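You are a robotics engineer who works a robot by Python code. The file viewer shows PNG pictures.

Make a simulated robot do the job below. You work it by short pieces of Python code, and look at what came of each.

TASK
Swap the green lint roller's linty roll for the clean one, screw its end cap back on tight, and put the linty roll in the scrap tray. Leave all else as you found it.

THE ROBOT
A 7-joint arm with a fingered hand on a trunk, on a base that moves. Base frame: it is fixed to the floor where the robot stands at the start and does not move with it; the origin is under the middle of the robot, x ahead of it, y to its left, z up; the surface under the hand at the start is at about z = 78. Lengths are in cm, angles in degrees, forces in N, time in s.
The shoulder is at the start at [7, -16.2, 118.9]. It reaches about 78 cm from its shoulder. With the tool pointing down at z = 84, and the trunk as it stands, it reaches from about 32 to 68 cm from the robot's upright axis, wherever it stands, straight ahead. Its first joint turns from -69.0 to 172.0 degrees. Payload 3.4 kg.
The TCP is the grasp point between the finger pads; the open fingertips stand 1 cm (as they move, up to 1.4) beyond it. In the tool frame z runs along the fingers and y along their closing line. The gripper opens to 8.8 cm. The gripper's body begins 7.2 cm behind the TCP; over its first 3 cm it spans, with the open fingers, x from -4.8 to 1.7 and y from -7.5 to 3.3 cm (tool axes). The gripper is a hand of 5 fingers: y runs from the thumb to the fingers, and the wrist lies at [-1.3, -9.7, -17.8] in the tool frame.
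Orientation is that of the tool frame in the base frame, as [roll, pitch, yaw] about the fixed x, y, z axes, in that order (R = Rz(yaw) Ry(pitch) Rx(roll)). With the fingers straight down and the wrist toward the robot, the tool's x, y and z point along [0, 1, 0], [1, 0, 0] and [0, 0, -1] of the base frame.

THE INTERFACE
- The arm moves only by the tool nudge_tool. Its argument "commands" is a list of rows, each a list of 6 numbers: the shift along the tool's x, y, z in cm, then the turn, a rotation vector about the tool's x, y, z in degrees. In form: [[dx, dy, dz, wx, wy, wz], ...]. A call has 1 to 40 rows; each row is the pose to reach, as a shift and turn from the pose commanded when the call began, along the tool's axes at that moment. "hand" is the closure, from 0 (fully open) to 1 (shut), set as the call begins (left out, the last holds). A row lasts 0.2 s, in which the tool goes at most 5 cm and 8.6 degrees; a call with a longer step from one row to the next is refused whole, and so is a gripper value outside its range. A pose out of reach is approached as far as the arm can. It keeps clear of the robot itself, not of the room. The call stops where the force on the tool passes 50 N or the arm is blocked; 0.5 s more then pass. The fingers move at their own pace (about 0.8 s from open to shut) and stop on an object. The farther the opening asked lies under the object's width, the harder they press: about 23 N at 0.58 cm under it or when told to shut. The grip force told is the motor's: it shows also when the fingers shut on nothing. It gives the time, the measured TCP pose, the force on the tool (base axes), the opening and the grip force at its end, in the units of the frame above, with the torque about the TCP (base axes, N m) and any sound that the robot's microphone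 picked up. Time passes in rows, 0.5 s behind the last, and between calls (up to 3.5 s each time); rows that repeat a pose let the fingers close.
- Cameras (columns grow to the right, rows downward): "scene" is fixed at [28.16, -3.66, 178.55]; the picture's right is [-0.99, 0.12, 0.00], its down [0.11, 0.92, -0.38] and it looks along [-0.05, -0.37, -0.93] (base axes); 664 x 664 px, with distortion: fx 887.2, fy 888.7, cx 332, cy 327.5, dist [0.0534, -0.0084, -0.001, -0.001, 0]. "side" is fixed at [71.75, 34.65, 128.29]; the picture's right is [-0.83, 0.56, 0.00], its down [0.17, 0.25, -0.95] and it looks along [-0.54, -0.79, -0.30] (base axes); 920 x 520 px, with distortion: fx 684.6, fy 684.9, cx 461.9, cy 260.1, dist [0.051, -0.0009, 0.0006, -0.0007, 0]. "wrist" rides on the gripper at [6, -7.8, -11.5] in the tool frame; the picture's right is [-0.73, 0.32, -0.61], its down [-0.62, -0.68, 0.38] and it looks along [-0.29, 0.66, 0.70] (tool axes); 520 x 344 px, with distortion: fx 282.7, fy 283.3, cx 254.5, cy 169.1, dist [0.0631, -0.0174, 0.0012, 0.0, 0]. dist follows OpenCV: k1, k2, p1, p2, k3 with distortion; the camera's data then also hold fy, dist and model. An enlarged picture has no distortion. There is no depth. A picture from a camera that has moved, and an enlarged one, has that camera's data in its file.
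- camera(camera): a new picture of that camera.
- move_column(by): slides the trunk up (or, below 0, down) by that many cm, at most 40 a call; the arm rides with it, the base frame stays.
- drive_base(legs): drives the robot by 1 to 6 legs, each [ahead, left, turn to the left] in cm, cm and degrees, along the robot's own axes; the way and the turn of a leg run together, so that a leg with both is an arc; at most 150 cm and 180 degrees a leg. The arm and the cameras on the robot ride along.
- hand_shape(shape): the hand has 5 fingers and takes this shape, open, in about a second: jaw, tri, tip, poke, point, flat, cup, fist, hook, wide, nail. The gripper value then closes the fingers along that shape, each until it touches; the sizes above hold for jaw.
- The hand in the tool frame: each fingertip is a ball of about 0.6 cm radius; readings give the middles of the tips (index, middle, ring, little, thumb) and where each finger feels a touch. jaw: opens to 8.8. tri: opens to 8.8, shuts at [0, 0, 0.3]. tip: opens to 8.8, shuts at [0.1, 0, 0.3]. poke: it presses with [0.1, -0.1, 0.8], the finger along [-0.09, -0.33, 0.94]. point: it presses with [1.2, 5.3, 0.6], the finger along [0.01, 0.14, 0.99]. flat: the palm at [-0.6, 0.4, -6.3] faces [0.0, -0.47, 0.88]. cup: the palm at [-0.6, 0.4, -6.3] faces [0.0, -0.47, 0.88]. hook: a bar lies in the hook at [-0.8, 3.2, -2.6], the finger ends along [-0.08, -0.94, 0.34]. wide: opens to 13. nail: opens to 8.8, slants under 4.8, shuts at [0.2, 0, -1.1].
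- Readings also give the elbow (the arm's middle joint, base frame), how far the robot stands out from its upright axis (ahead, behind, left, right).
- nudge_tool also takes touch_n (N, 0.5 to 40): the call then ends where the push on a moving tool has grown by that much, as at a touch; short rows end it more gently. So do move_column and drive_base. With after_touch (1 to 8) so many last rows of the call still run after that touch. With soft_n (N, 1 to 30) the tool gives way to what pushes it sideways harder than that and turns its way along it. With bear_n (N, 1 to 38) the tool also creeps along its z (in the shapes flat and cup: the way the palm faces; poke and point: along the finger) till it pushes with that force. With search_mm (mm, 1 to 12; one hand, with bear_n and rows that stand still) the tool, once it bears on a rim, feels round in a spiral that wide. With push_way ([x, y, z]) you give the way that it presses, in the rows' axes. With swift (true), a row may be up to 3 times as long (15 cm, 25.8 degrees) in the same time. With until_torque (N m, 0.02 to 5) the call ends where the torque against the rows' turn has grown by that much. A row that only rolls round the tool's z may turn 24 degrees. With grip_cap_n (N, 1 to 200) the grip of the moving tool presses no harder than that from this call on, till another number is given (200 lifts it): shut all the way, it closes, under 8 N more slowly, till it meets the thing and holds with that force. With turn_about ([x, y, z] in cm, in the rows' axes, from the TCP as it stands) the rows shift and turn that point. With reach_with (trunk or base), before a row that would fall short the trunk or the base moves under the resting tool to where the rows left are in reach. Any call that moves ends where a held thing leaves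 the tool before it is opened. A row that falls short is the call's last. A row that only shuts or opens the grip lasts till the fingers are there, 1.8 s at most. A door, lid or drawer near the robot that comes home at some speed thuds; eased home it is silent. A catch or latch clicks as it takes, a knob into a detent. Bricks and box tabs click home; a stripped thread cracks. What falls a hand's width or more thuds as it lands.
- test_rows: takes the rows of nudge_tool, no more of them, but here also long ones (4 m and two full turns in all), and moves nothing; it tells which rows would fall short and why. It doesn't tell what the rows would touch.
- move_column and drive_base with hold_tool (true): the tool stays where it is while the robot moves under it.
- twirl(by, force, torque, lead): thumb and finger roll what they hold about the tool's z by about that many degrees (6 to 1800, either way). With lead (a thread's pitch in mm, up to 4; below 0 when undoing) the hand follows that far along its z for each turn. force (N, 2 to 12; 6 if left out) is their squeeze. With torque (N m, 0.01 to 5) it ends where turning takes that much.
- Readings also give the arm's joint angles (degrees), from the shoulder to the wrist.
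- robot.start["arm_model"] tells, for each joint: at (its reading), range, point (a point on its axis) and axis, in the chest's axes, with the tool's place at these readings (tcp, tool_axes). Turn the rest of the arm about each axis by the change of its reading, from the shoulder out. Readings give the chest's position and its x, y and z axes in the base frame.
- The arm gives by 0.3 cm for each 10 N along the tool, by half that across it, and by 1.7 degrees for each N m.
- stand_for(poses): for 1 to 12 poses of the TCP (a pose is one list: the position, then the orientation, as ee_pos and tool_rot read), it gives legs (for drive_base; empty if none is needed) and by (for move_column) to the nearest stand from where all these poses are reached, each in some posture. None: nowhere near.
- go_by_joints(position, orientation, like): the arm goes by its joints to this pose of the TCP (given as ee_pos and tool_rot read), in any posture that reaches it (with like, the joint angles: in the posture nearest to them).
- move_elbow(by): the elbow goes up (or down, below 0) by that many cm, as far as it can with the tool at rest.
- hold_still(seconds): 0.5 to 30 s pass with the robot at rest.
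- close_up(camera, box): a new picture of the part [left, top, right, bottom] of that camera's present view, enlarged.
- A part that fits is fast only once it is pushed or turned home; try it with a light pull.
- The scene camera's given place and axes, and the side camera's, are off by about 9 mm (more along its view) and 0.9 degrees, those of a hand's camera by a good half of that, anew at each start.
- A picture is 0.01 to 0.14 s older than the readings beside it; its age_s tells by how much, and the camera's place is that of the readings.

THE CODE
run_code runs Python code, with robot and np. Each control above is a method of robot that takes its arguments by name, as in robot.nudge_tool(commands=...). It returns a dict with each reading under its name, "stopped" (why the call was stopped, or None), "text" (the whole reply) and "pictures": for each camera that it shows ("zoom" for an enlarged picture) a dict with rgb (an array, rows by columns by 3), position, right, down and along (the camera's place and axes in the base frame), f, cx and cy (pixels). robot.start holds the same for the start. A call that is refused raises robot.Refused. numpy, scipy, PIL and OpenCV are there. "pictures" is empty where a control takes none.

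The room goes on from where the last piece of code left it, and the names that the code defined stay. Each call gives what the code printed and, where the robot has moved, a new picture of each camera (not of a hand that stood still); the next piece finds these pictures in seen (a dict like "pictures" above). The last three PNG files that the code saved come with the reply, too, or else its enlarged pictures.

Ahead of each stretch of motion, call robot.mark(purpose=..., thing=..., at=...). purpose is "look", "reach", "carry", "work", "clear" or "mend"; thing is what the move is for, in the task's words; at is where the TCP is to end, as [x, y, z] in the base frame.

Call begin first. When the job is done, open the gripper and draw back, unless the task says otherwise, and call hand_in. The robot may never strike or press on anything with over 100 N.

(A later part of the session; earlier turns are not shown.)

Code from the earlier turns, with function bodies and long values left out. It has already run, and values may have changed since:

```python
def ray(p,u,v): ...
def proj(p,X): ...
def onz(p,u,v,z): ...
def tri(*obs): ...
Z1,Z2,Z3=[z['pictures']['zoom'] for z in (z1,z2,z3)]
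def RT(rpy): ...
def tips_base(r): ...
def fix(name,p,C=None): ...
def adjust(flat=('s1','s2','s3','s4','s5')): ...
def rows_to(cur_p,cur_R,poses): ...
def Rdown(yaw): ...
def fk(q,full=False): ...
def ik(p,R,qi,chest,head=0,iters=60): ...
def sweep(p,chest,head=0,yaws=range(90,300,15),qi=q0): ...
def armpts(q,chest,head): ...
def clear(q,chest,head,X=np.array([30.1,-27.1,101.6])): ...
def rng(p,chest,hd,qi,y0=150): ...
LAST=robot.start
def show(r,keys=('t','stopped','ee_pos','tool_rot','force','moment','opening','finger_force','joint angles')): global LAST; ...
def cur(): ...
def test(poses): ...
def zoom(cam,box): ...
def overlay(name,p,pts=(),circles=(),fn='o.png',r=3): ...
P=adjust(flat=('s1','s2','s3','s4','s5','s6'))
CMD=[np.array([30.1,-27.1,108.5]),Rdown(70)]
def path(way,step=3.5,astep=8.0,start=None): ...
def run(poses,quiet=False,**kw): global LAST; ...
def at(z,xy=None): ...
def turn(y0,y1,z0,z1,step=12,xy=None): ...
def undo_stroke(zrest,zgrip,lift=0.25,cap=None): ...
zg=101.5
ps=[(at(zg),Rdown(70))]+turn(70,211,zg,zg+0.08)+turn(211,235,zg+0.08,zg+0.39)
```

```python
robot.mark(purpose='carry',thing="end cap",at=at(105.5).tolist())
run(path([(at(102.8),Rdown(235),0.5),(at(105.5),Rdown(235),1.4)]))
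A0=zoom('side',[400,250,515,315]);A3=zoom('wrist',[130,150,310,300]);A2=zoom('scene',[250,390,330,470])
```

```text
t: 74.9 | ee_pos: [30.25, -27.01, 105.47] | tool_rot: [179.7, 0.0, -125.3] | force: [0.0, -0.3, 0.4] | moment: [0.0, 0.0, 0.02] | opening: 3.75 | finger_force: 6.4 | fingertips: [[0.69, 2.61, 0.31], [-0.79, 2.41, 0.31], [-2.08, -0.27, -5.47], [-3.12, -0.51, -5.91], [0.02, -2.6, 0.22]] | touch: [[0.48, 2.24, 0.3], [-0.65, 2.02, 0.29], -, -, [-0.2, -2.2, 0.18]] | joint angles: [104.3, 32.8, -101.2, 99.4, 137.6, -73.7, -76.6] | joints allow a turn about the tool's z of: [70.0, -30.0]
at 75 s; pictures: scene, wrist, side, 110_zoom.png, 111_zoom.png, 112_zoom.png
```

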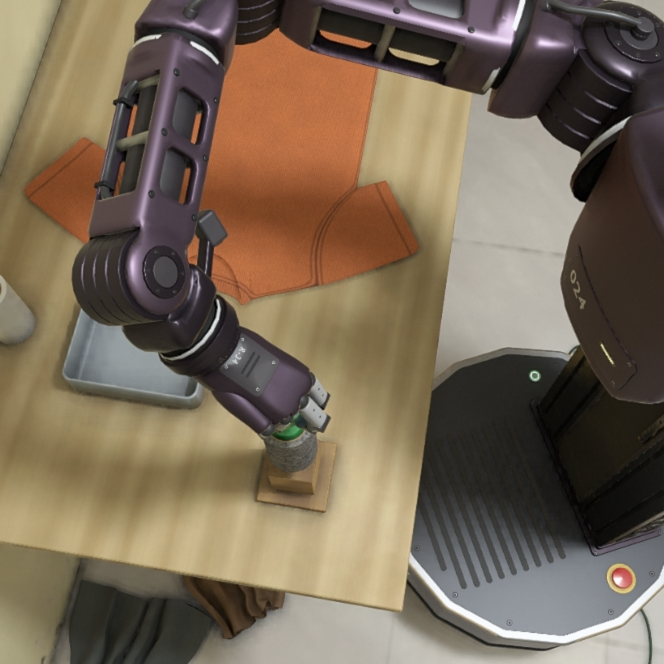

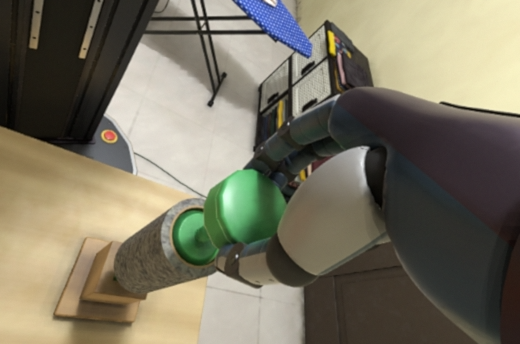

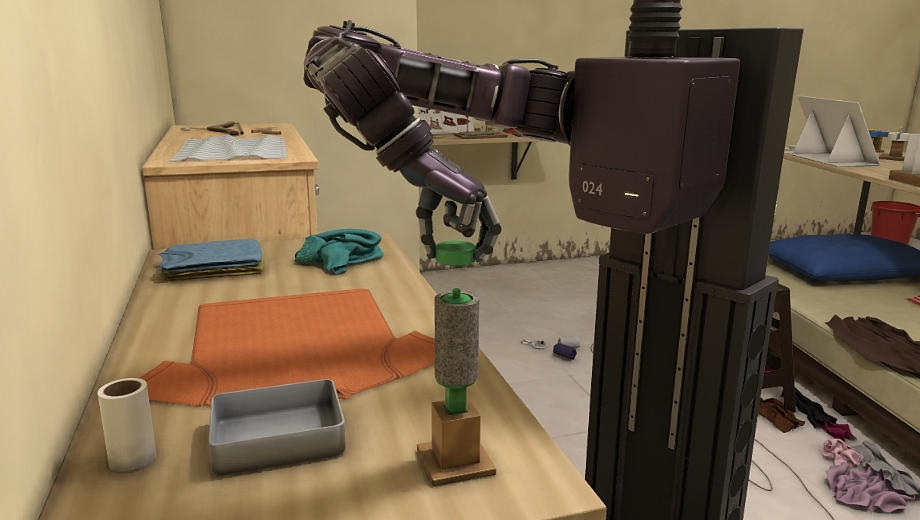

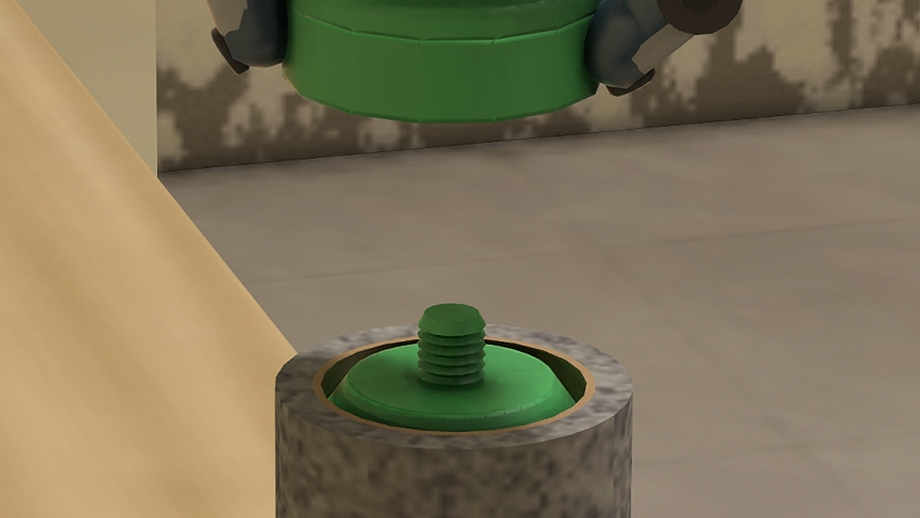

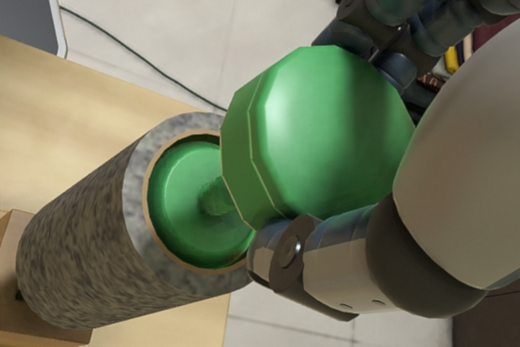

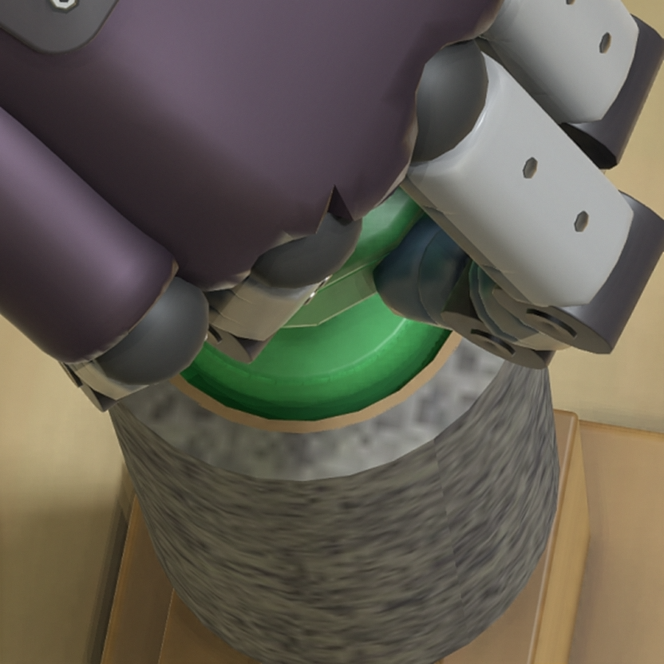

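```python
STUD_SIDE=A0;STUD_WR=A3
CAPXY=np.array([28.5,-41.0])
ps=path([(np.array([29.6,-33,105.3]),Rdown(232),3.0),(np.array([28.8,-38.8,102]),Rdown(228),3.5),(at(96,CAPXY),Rdown(225),3.5),(at(83,CAPXY),Rdown(225),3.5),(at(80.0,CAPXY),Rdown(225),1.5)])
test(ps+[(at(78.7,CAPXY),Rdown(225))])
robot.mark(purpose='carry',thing="end cap, to the table",at=at(79.0,CAPXY).tolist())
run(ps)
A0=zoom('side',[340,360,500,450]);A3=zoom('wrist',[130,130,330,300])
```

```text
every row is in reach

t: 78.0 | ee_pos: [28.59, -40.99, 79.97] | tool_rot: [179.6, -0.1, -135.0] | force: [0.1, 0.0, -0.3] | moment: [-0.03, 0.03, 0.02] | opening: 3.73 | finger_force: 6.3 | fingertips: [[0.84, 2.56, 0.41], [-0.79, 2.41, 0.31], [-2.08, -0.27, -5.47], [-3.12, -0.51, -5.91], [0.02, -2.6, 0.22]] | touch: [[0.49, 2.16, 0.34], [-0.72, 1.96, 0.29], -, -, [-0.11, -2.21, 0.13]] | joint angles: [76.9, 51.8, -114.8, 100.0, 119.0, -53.1, -96.8] | joints allow a turn about the tool's z of: [40.0, -160.0]
at 78 s; pictures: scene, wrist, side, 116_zoom.png, 117_zoom.png
```

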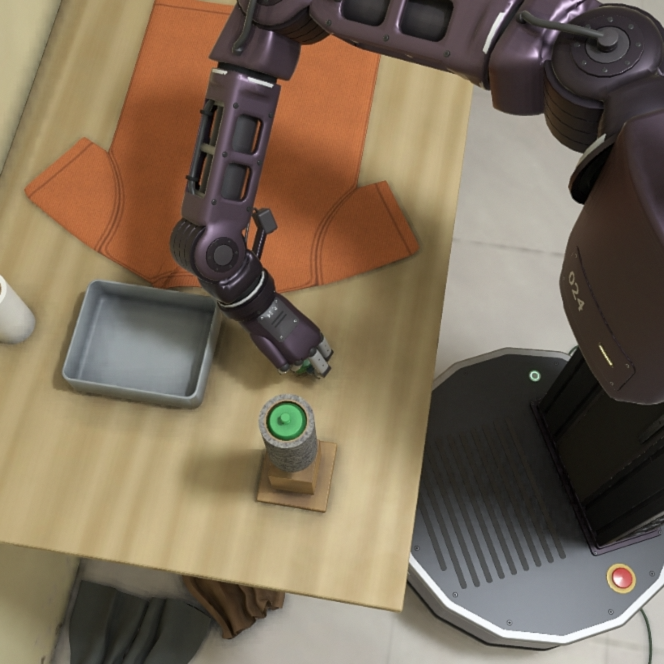

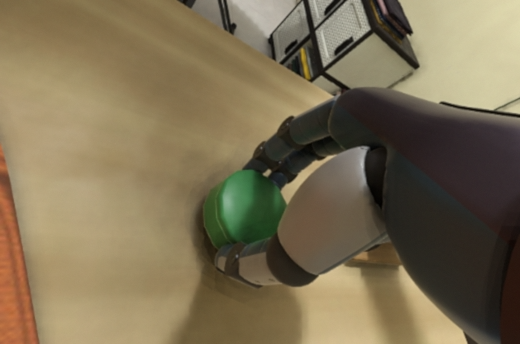

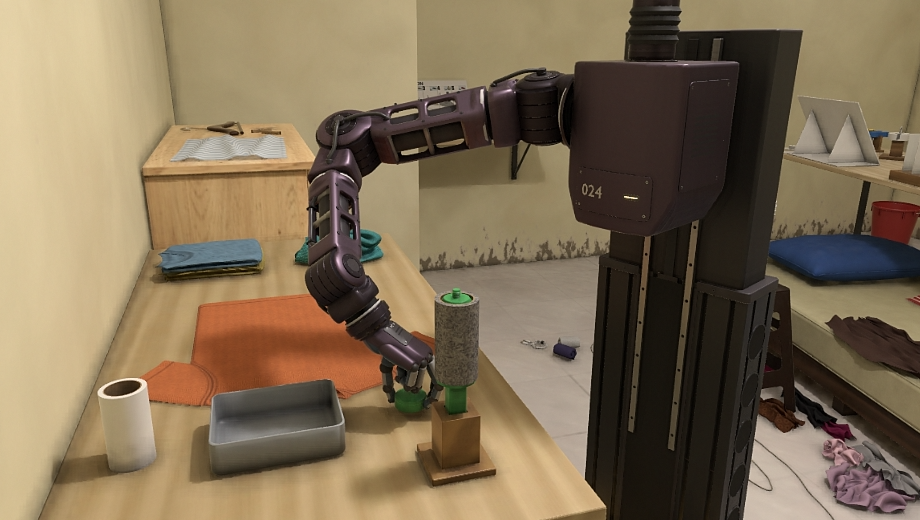

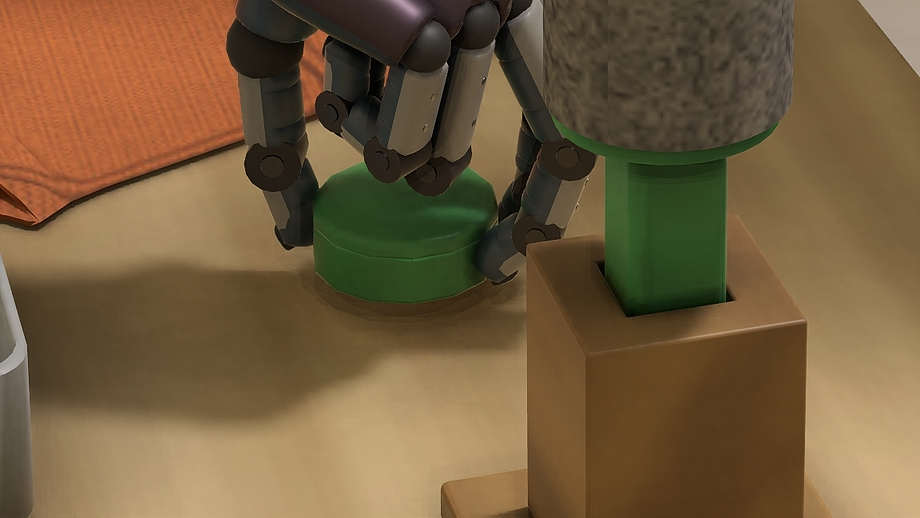

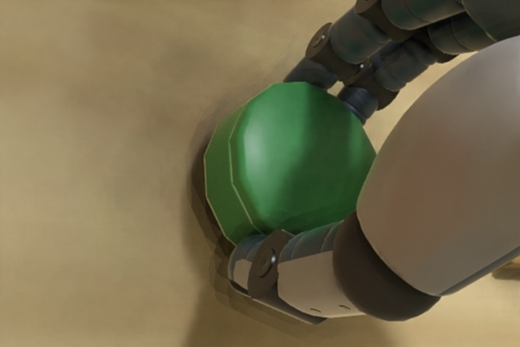

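```python
run(path([(at(78.4,CAPXY),Rdown(225),0.25)]),touch_n=3)
A0=zoom('side',[355,375,470,440]);STUD_SC=zoom('scene',[252,385,322,455]);STUD_SIDE=zoom('side',[400,270,515,335])
```

```text
t: 79.9 | ee_pos: [28.48, -40.99, 78.89] | tool_rot: [179.8, 0.0, -134.9] | force: [0.6, 0.6, 1.2] | moment: [0.0, 0.01, 0.01] | opening: 3.79 | finger_force: 7.5 | fingertips: [[0.75, 2.54, 0.32], [-0.79, 2.41, 0.31], [-2.08, -0.27, -5.47], [-3.12, -0.51, -5.91], [0.02, -2.6, 0.22]] | touch: [[0.51, 2.26, 0.32], [-0.7, 2.02, 0.24], -, -, [0.05, -2.14, 0.1]] | joint angles: [75.2, 51.1, -114.4, 98.6, 118.8, -52.6, -97.8] | joints allow a turn about the tool's z of: [40.0, -160.0] | stopped in row 7: the force on the tool changed by as much as was asked; the commanded pose now lies on the row's line, as far along as the tool got
at 80 s; pictures: scene, wrist, side, 120_zoom.png, 121_zoom.png, 122_zoom.png
```

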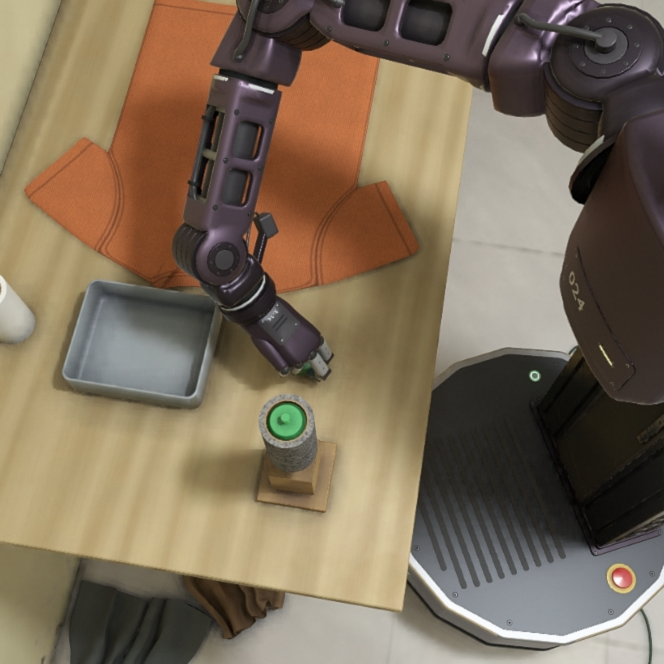

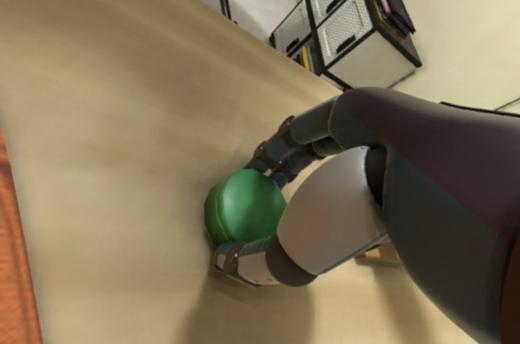

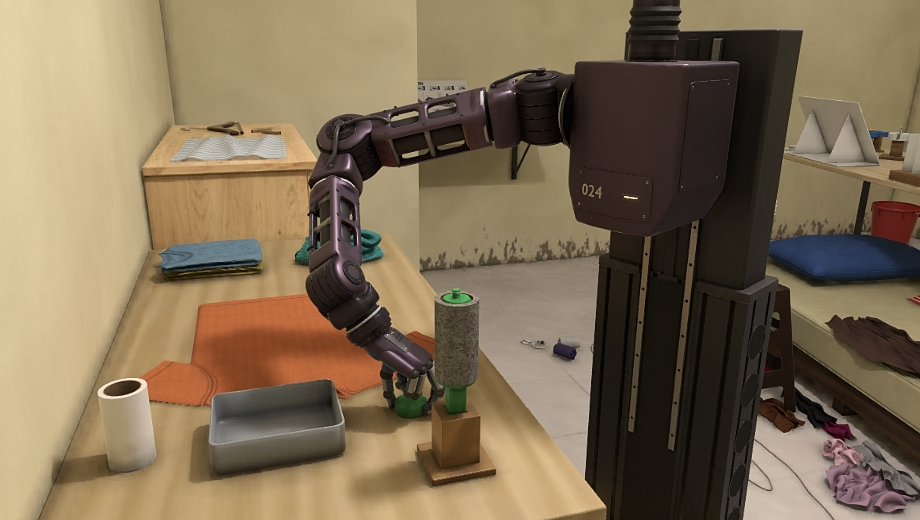

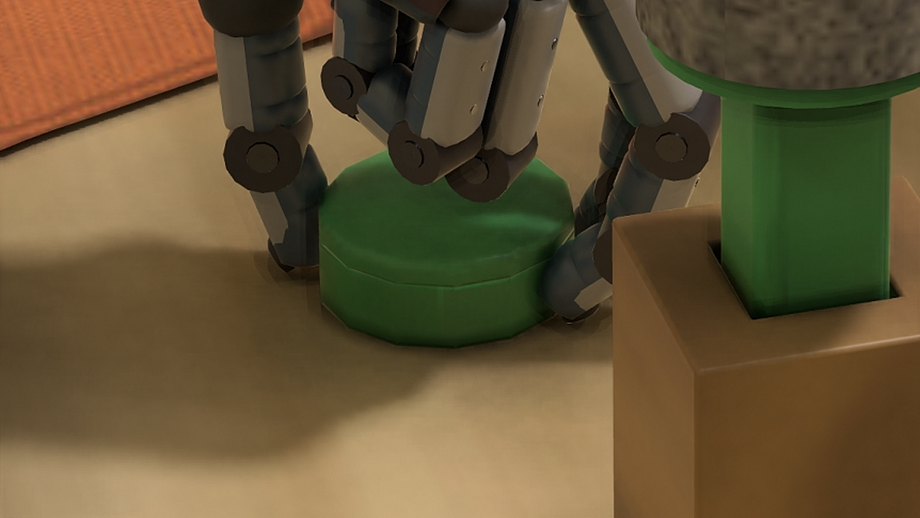

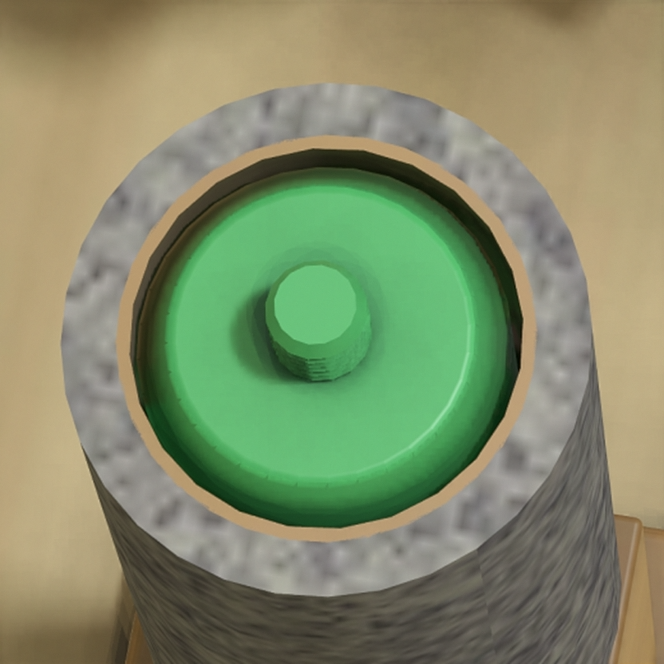

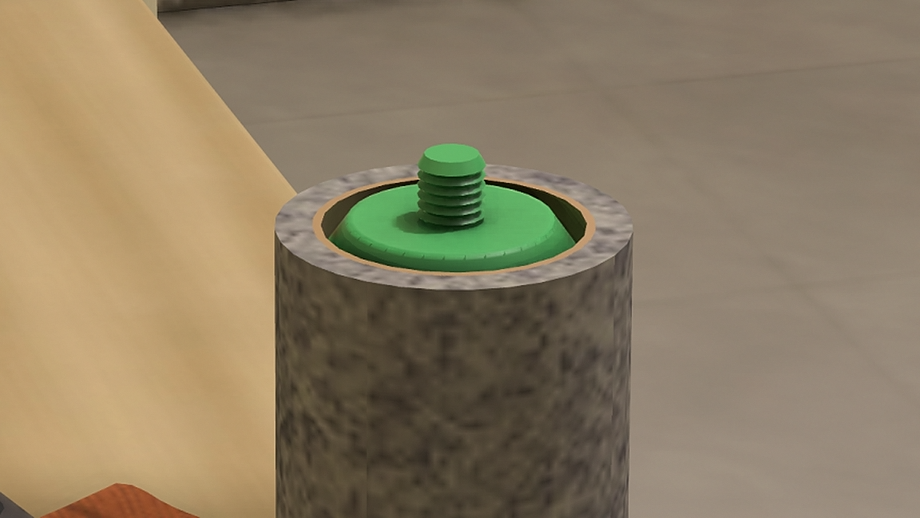

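```python
print('stud',tri((fix('side',STUD_SIDE),452,153),(fix('scene',STUD_SC),315,304)))
RT0=tri((fix('side',STUD_SIDE),454,226),(fix('scene',STUD_SC),327,340));print('roll top',RT0)
RXY=RT0[0][:2]
CMD[:]=[at(78.88,CAPXY),Rdown(225)]
ps=[(at(78.98,CAPXY),Rdown(225))]+path([(at(83,CAPXY),Rdown(225),2.0),(np.array([28.7,-40,98]),Rdown(195),4.0),(np.array([29.2,-36.5,103]),Rdown(180),3.5),(np.array([30.1,-29.5,104.5]),Rdown(165),3.5),(at(103,RXY),Rdown(160),2.0),(at(98.9,RXY),Rdown(160),1.4)],start=(at(78.98,CAPXY),Rdown(225)))
test(ps)
robot.mark(purpose='reach',thing="linty roll",at=at(98.9,RXY).tolist())
run(ps,hand=0.15)
A0=zoom('side',[400,255,515,320]);CAP_SC=zoom('scene',[275,335,345,405]);CAP_SD=zoom('side',[355,375,470,440])
```

```text
stud (array([ 30.3 , -27.03, 100.97]), [0.02, 0.02])
roll top (array([ 30.27, -26.99,  99.85]), [0.01, 0.01])
every row is in reach

t: 84.7 | ee_pos: [30.29, -26.93, 98.92] | tool_rot: [-179.9, -0.3, 160.5] | force: [0.2, 0.0, 0.0] | moment: [-0.01, -0.03, -0.02] | opening: 7.52 | finger_force: 0.0 | fingertips: [[0.79, 4.26, 0.35], [-0.67, 4.34, 0.34], [-2.08, -0.59, -4.74], [-3.04, -0.64, -5.19], [0.01, -4.38, 0.35]] | joint angles: [106.8, 43.6, -114.2, 130.4, 69.6, -40.4, 36.6] | joints allow a turn about the tool's z of: [170.0, -160.0]
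at 85 s; pictures: scene, wrist, side, 126_zoom.png, 127_zoom.png, 128_zoom.png
```

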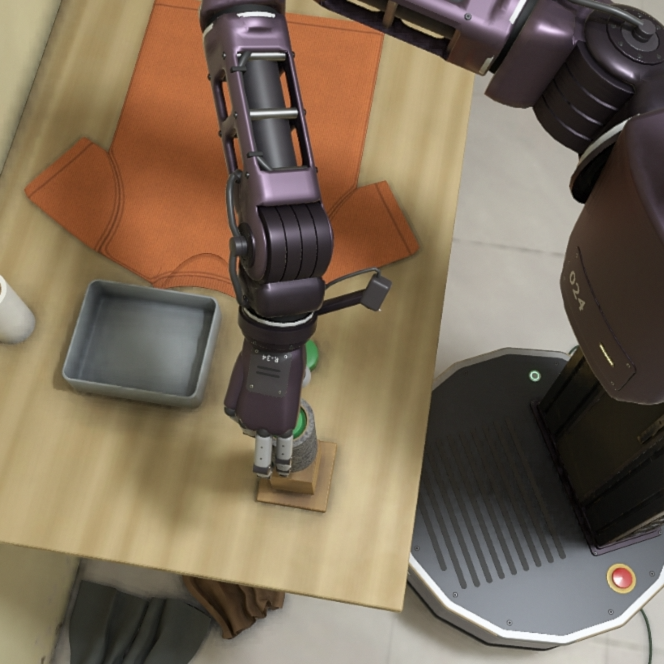

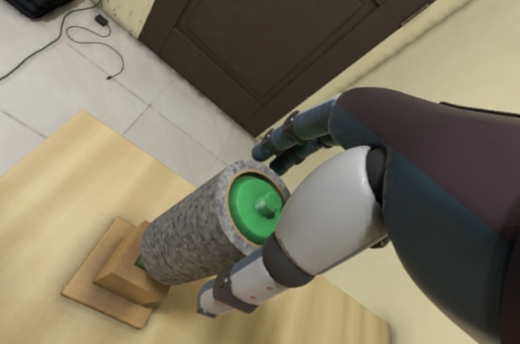

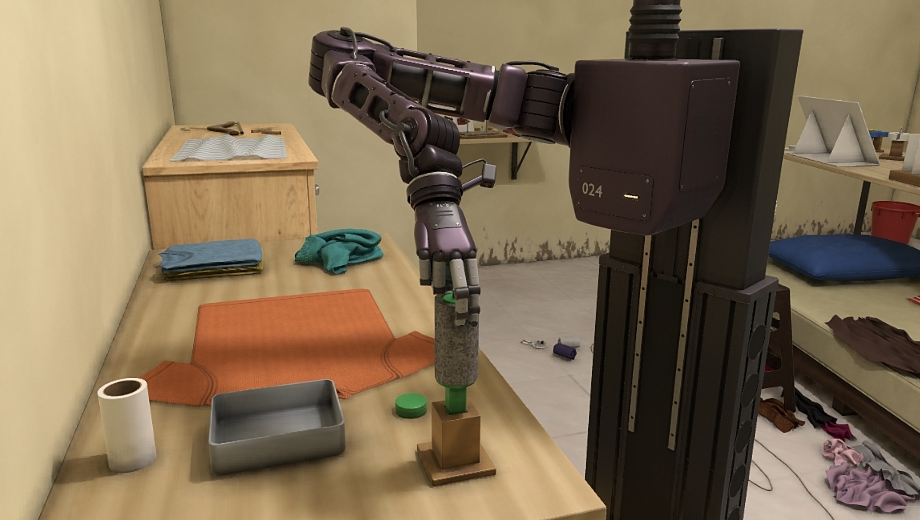

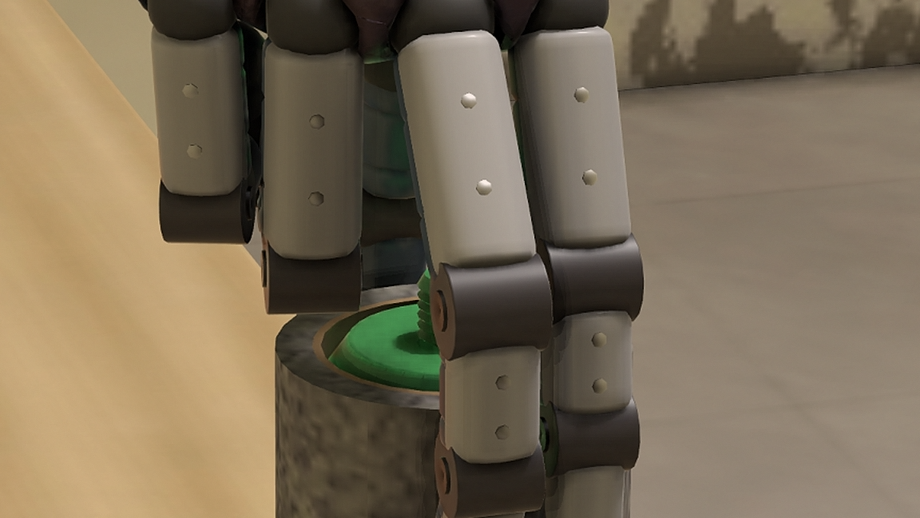

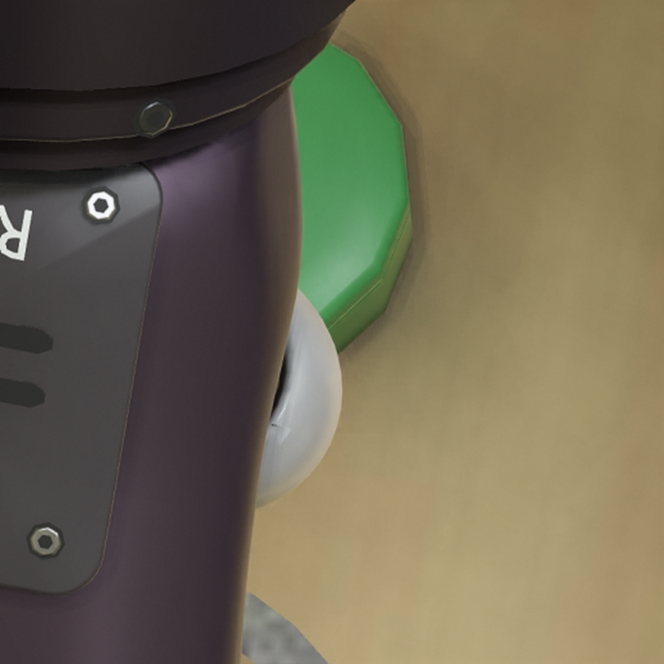

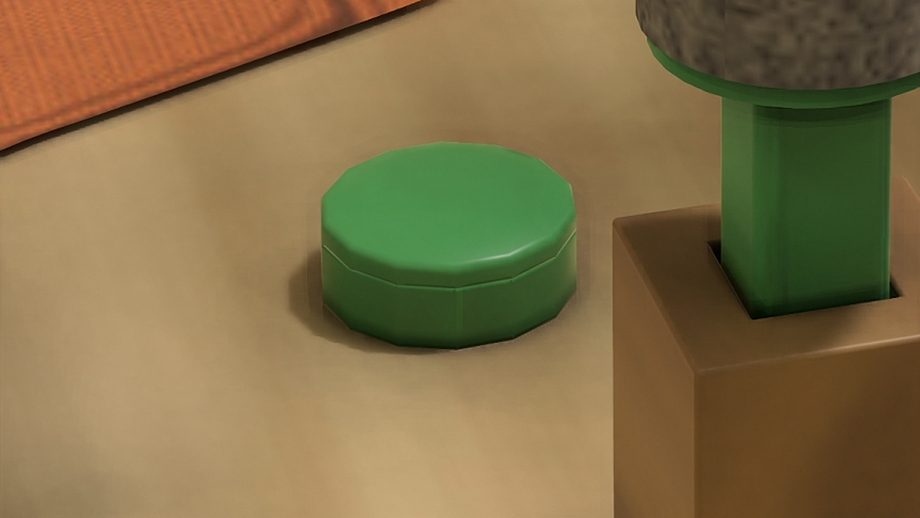

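```python
robot.mark(purpose='reach',thing="linty roll",at=at(98.9,RXY).tolist())
run([(at(98.9,RXY),Rdown(160))],hand=1.0,grip_cap_n=9)
LINT_WR=zoom('wrist',[130,140,320,300])
robot.mark(purpose='carry',thing="linty roll, off the spindle",at=at(101.4,RXY).tolist())
run(path([(at(101.4,RXY),Rdown(160),0.85)]))
A2=zoom('side',[330,270,590,490])
```

```text
t: 86.9 | ee_pos: [30.28, -26.95, 98.94] | tool_rot: [-179.9, -0.2, 160.5] | force: [-0.6, -0.2, 0.3] | mean force: [-0.07, -0.08, -0.03] | moment: [0.01, -0.01, -0.02] | opening: 4.25 | finger_force: 9.3 | fingertips: [[0.77, 2.63, 0.32], [-0.75, 2.57, 0.36], [-2.14, -0.59, -5.06], [-3.01, -0.77, -5.62], [-0.03, -3.05, 0.18]] | touch: [[0.72, 2.22, 0.32], [-0.68, 2.25, 0.28], -, -, [-0.06, -2.66, 0.14]] | joint angles: [106.8, 43.6, -114.1, 130.4, 69.6, -40.4, 36.6] | joints allow a turn about the tool's z of: [170.0, -160.0]
t: 87.9 | ee_pos: [30.33, -27.03, 101.63] | tool_rot: [179.9, -0.2, 159.9] | force: [-0.3, 0.5, -0.2] | moment: [-0.01, 0.03, 0.02] | opening: 4.22 | finger_force: 8.9 | fingertips: [[0.77, 2.63, 0.32], [-0.75, 2.57, 0.36], [-2.16, -0.44, -5.57], [-3.14, -0.5, -5.89], [-0.03, -3.05, 0.18]] | touch: [[0.68, 2.15, 0.34], [-0.78, 2.19, 0.25], -, -, [0.06, -2.6, 0.26]] | joint angles: [110.4, 44.0, -112.3, 130.7, 75.5, -41.9, 34.7] | joints allow a turn about the tool's z of: [170.0, -130.0]
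at 88 s; pictures: scene, wrist, side, 131_zoom.png, 133_zoom.png
```

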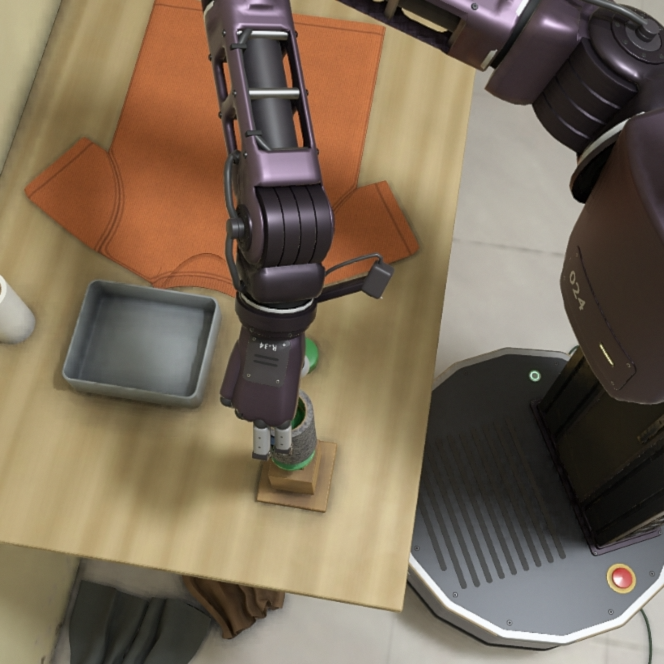

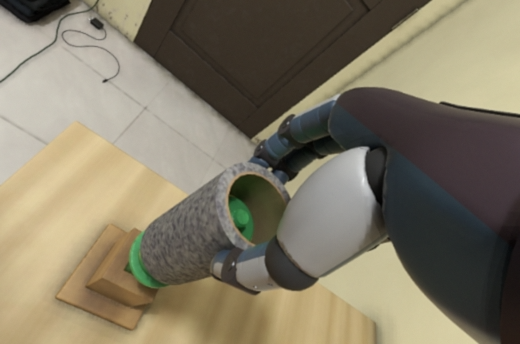

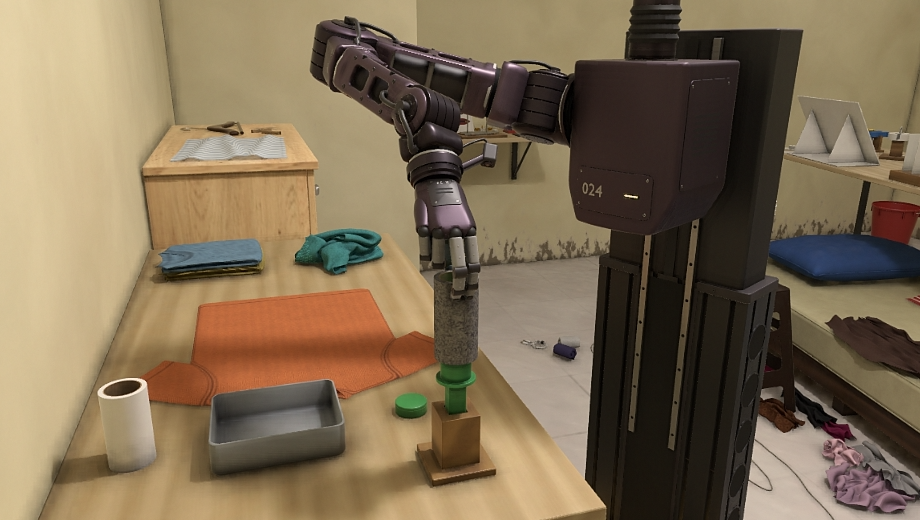

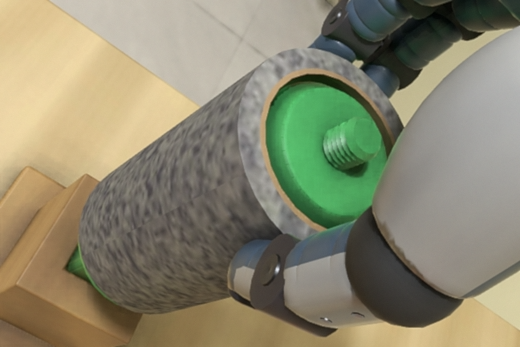

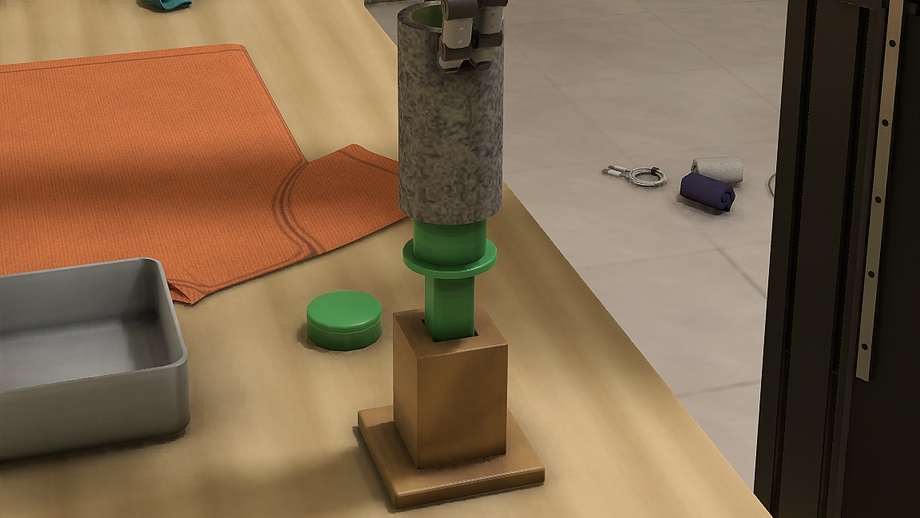

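```python
TXY=np.mean([P[k][:2] for k in('T1','T2','T3','T4')],0);print(TXY)
ps=path([(at(111.8,RXY),Rdown(160),1.75),(np.array([32.5,-29.4,112.6]),Rdown(156),3.0),(np.array([40,-37.5,109]),Rdown(143),3.8),(np.array([45,-42.8,101]),Rdown(132),3.8),(at(95,TXY),Rdown(125),3.2),(at(88.4,TXY),Rdown(125),2.2)])
test(ps+[(at(87,TXY),Rdown(125))])
robot.mark(purpose='carry',thing="linty roll, to the scrap tray",at=at(87.3,TXY).tolist())
run(ps)
run(path([(at(86.6,TXY),Rdown(125),0.3)]),touch_n=3)
A2=zoom('side',[80,330,400,500])
```

```text
[ 46.43875545 -44.31451575]
every row is in reach

t: 92.5 | ee_pos: [46.4, -44.34, 88.46] | tool_rot: [-179.9, -0.3, 125.1] | force: [0.0, 0.4, -0.4] | moment: [-0.01, 0.01, 0.0] | opening: 4.16 | finger_force: 8.8 | fingertips: [[0.77, 2.63, 0.32], [-0.75, 2.57, 0.36], [-2.09, -0.41, -5.52], [-3.04, -0.56, -5.94], [0.07, -3.05, 0.22]] | touch: [[0.73, 2.17, 0.36], [-0.62, 2.21, 0.32], -, -, [0.03, -2.64, 0.24]] | joint angles: [92.2, 58.2, -119.1, 101.1, 62.8, -29.6, 35.2] | joints allow a turn about the tool's z of: [140.0, 0.0]
t: 94.1 | ee_pos: [46.49, -44.4, 87.49] | tool_rot: [-179.9, -0.3, 125.1] | force: [-0.2, 0.8, 0.5] | moment: [0.01, -0.01, -0.02] | opening: 4.16 | finger_force: 9.2 | fingertips: [[0.77, 2.63, 0.32], [-0.75, 2.57, 0.36], [-2.09, -0.41, -5.52], [-3.04, -0.56, -5.94], [0.01, -3.02, 0.23]] | touch: [[0.72, 2.18, 0.24], [-0.68, 2.28, 0.34], -, -, [-0.14, -2.64, 0.18]] | joint angles: [90.4, 57.7, -118.6, 100.1, 61.4, -28.8, 36.0] | joints allow a turn about the tool's z of: [140.0, 0.0] | stopped in row 6: the force on the tool changed by as much as was asked; the commanded pose now lies on the row's line, as far along as the tool got
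at 94 s; pictures: scene, wrist, side, 138_zoom.png
```

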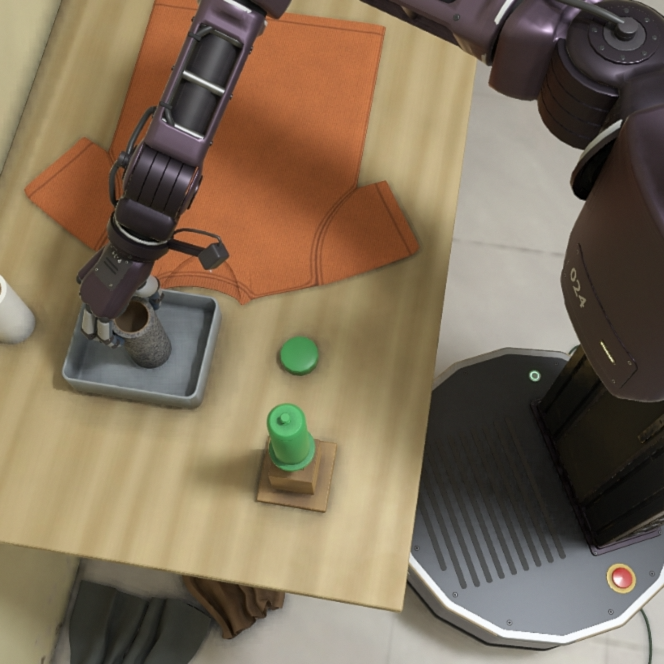

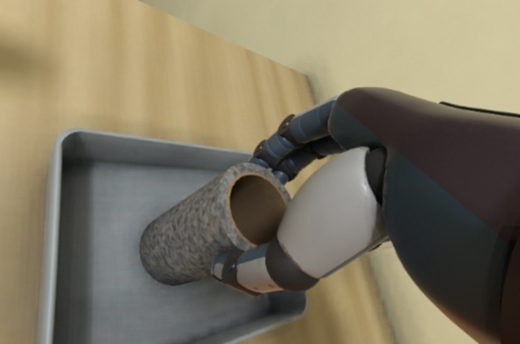

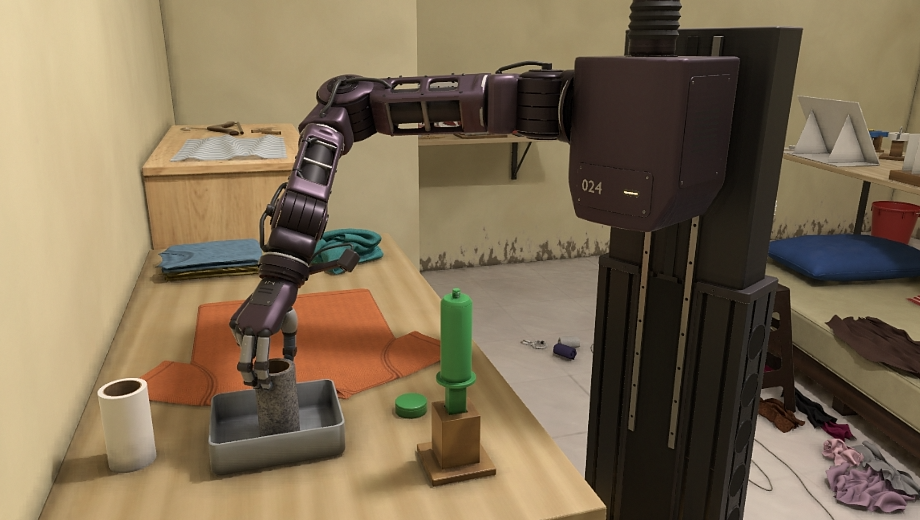

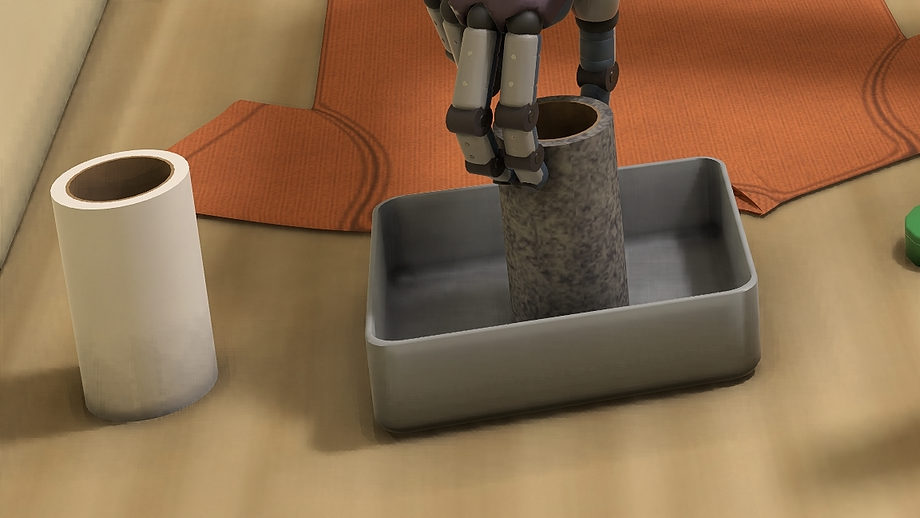

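```python
z3=fix('side',Z3)
w1=onz(z3,160,516,77.9);w2=onz(z3,360,2,77.9);print(w1,w2)
n=np.array([-(w2-w1)[1],(w2-w1)[0]]);n/=np.linalg.norm(n);print(n,(P['clean'][:2]-w1[:2])@n)
CXY=P['clean'][:2].copy()
CMD[:]=[at(87.47,TXY),Rdown(125)]
for yw in (110,100,90):
    ps=[(at(87.47,TXY),Rdown(125))]+path([(at(91,TXY),Rdown(125),1.8),(np.array([50,-45.6,93.2]),Rdown(120),3.5),(np.array([60,-49,93.2]),Rdown(yw+3),3.5),(at(91.5,CXY),Rdown(yw),2.0)])
    test(ps+[(at(86.8,CXY),Rdown(yw)),(at(99,CXY),Rdown(yw))])
SP_SD=zoom('side',[400,275,515,400]);SP_SC=zoom('scene',[252,395,332,475]);CAP_SC=zoom('scene',[265,320,335,390])
```

```text
[ 71.3938855  -48.46251528  77.9       ] [ 59.99315426 -85.95957649  77.9       ]
[ 0.95675499 -0.29089497] -7.883106193667947
every row is in reach

every row is in reach

every row is in reach
at 94 s; pictures: scene, wrist, side, 143_zoom.png, 144_zoom.png, 145_zoom.png
```

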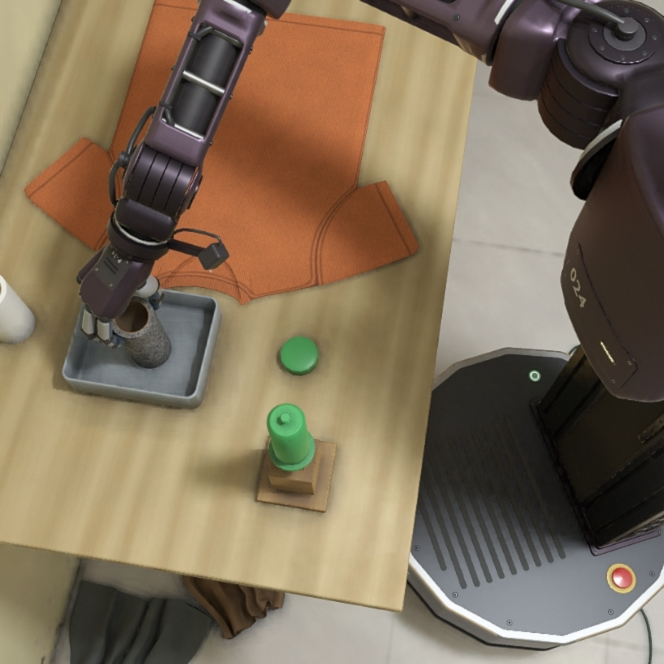

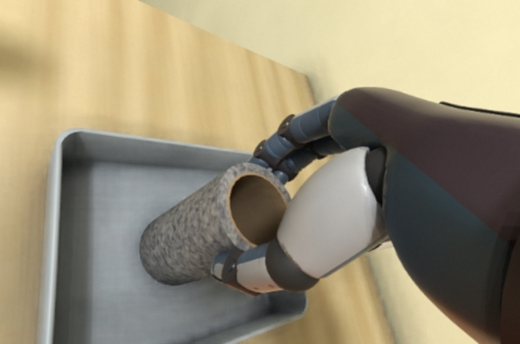

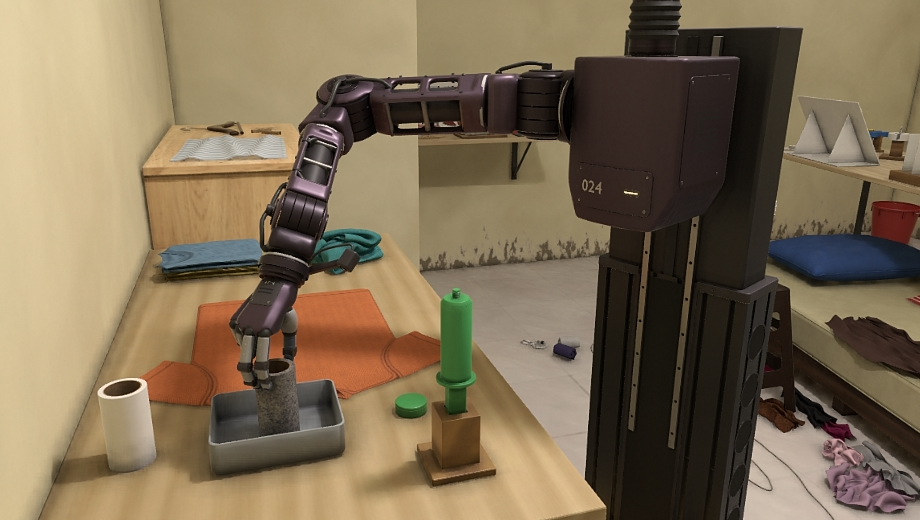

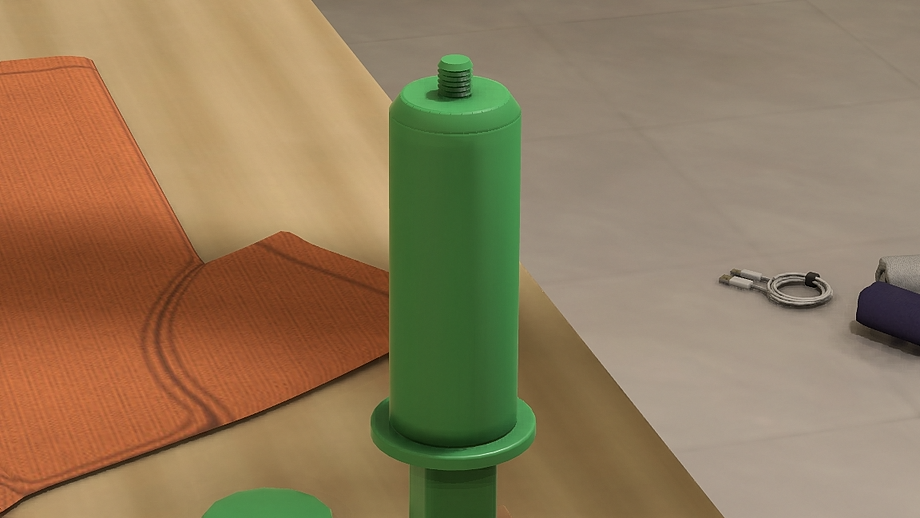

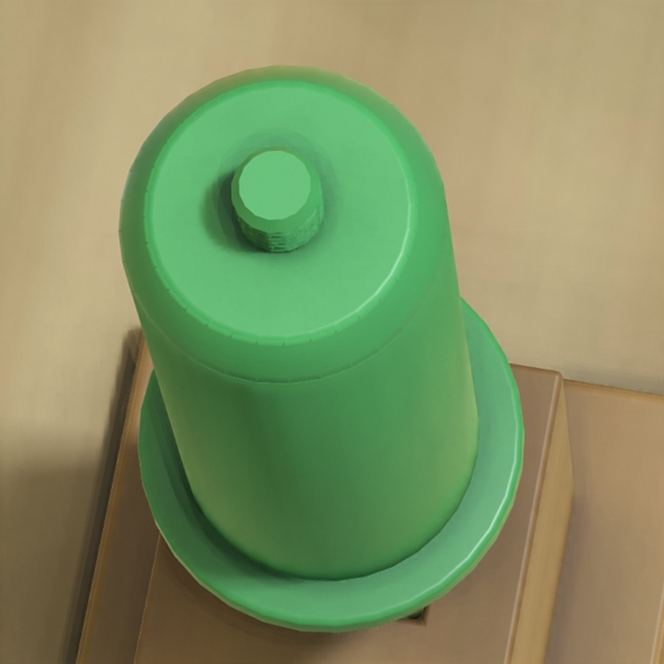

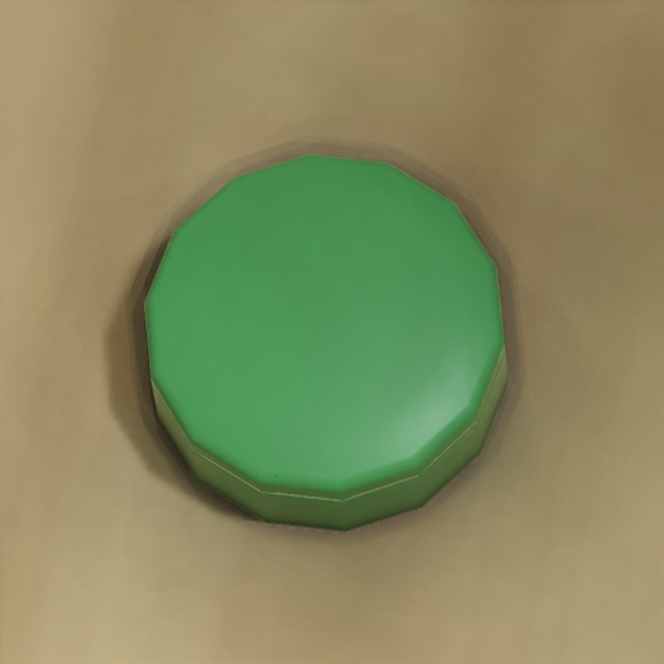

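```python
yw=110
ps=[(at(87.47,TXY),Rdown(125))]+path([(at(91,TXY),Rdown(125),1.8),(np.array([50,-45.6,93.0]),Rdown(121),3.5),(np.array([60,-49,92.6]),Rdown(yw+2),3.5),(at(90.3,CXY),Rdown(yw),1.9)])
robot.mark(purpose='reach',thing="clean roll",at=at(90.3,CXY).tolist())
run(ps,hand=0.15)
A0=zoom('side',[60,320,220,480]);A3=zoom('wrist',[110,130,320,330]);A2=zoom('scene',[0,260,100,360])
tb=tips_base(LAST);print(tb)
```

```text
t: 97.8 | ee_pos: [62.59, -49.93, 90.15] | tool_rot: [179.8, 0.0, 110.1] | force: [0.0, 0.5, -0.4] | moment: [0.0, 0.02, -0.01] | opening: 7.39 | finger_force: 0.1 | fingertips: [[0.68, 4.37, 0.34], [-0.61, 4.38, 0.24], [-2.02, -0.54, -4.55], [-3.02, -0.7, -5.23], [-0.06, -4.42, 0.24]] | joint angles: [82.4, 38.0, -103.9, 44.6, 103.3, -35.6, -6.5] | joints allow a turn about the tool's z of: [0.0, 0.0]
[[ 66.46124282 -47.78922433  89.82525622]
 [ 66.91362691 -48.9973393   89.92529052]
 [ 62.76216965 -52.01800366  94.69808733]
 [ 62.9533461  -53.01289885  95.37752468]
 [ 58.46063501 -51.50502435  89.89457278]]
at 98 s; pictures: scene, wrist, side, 148_zoom.png, 149_zoom.png, 150_zoom.png
```

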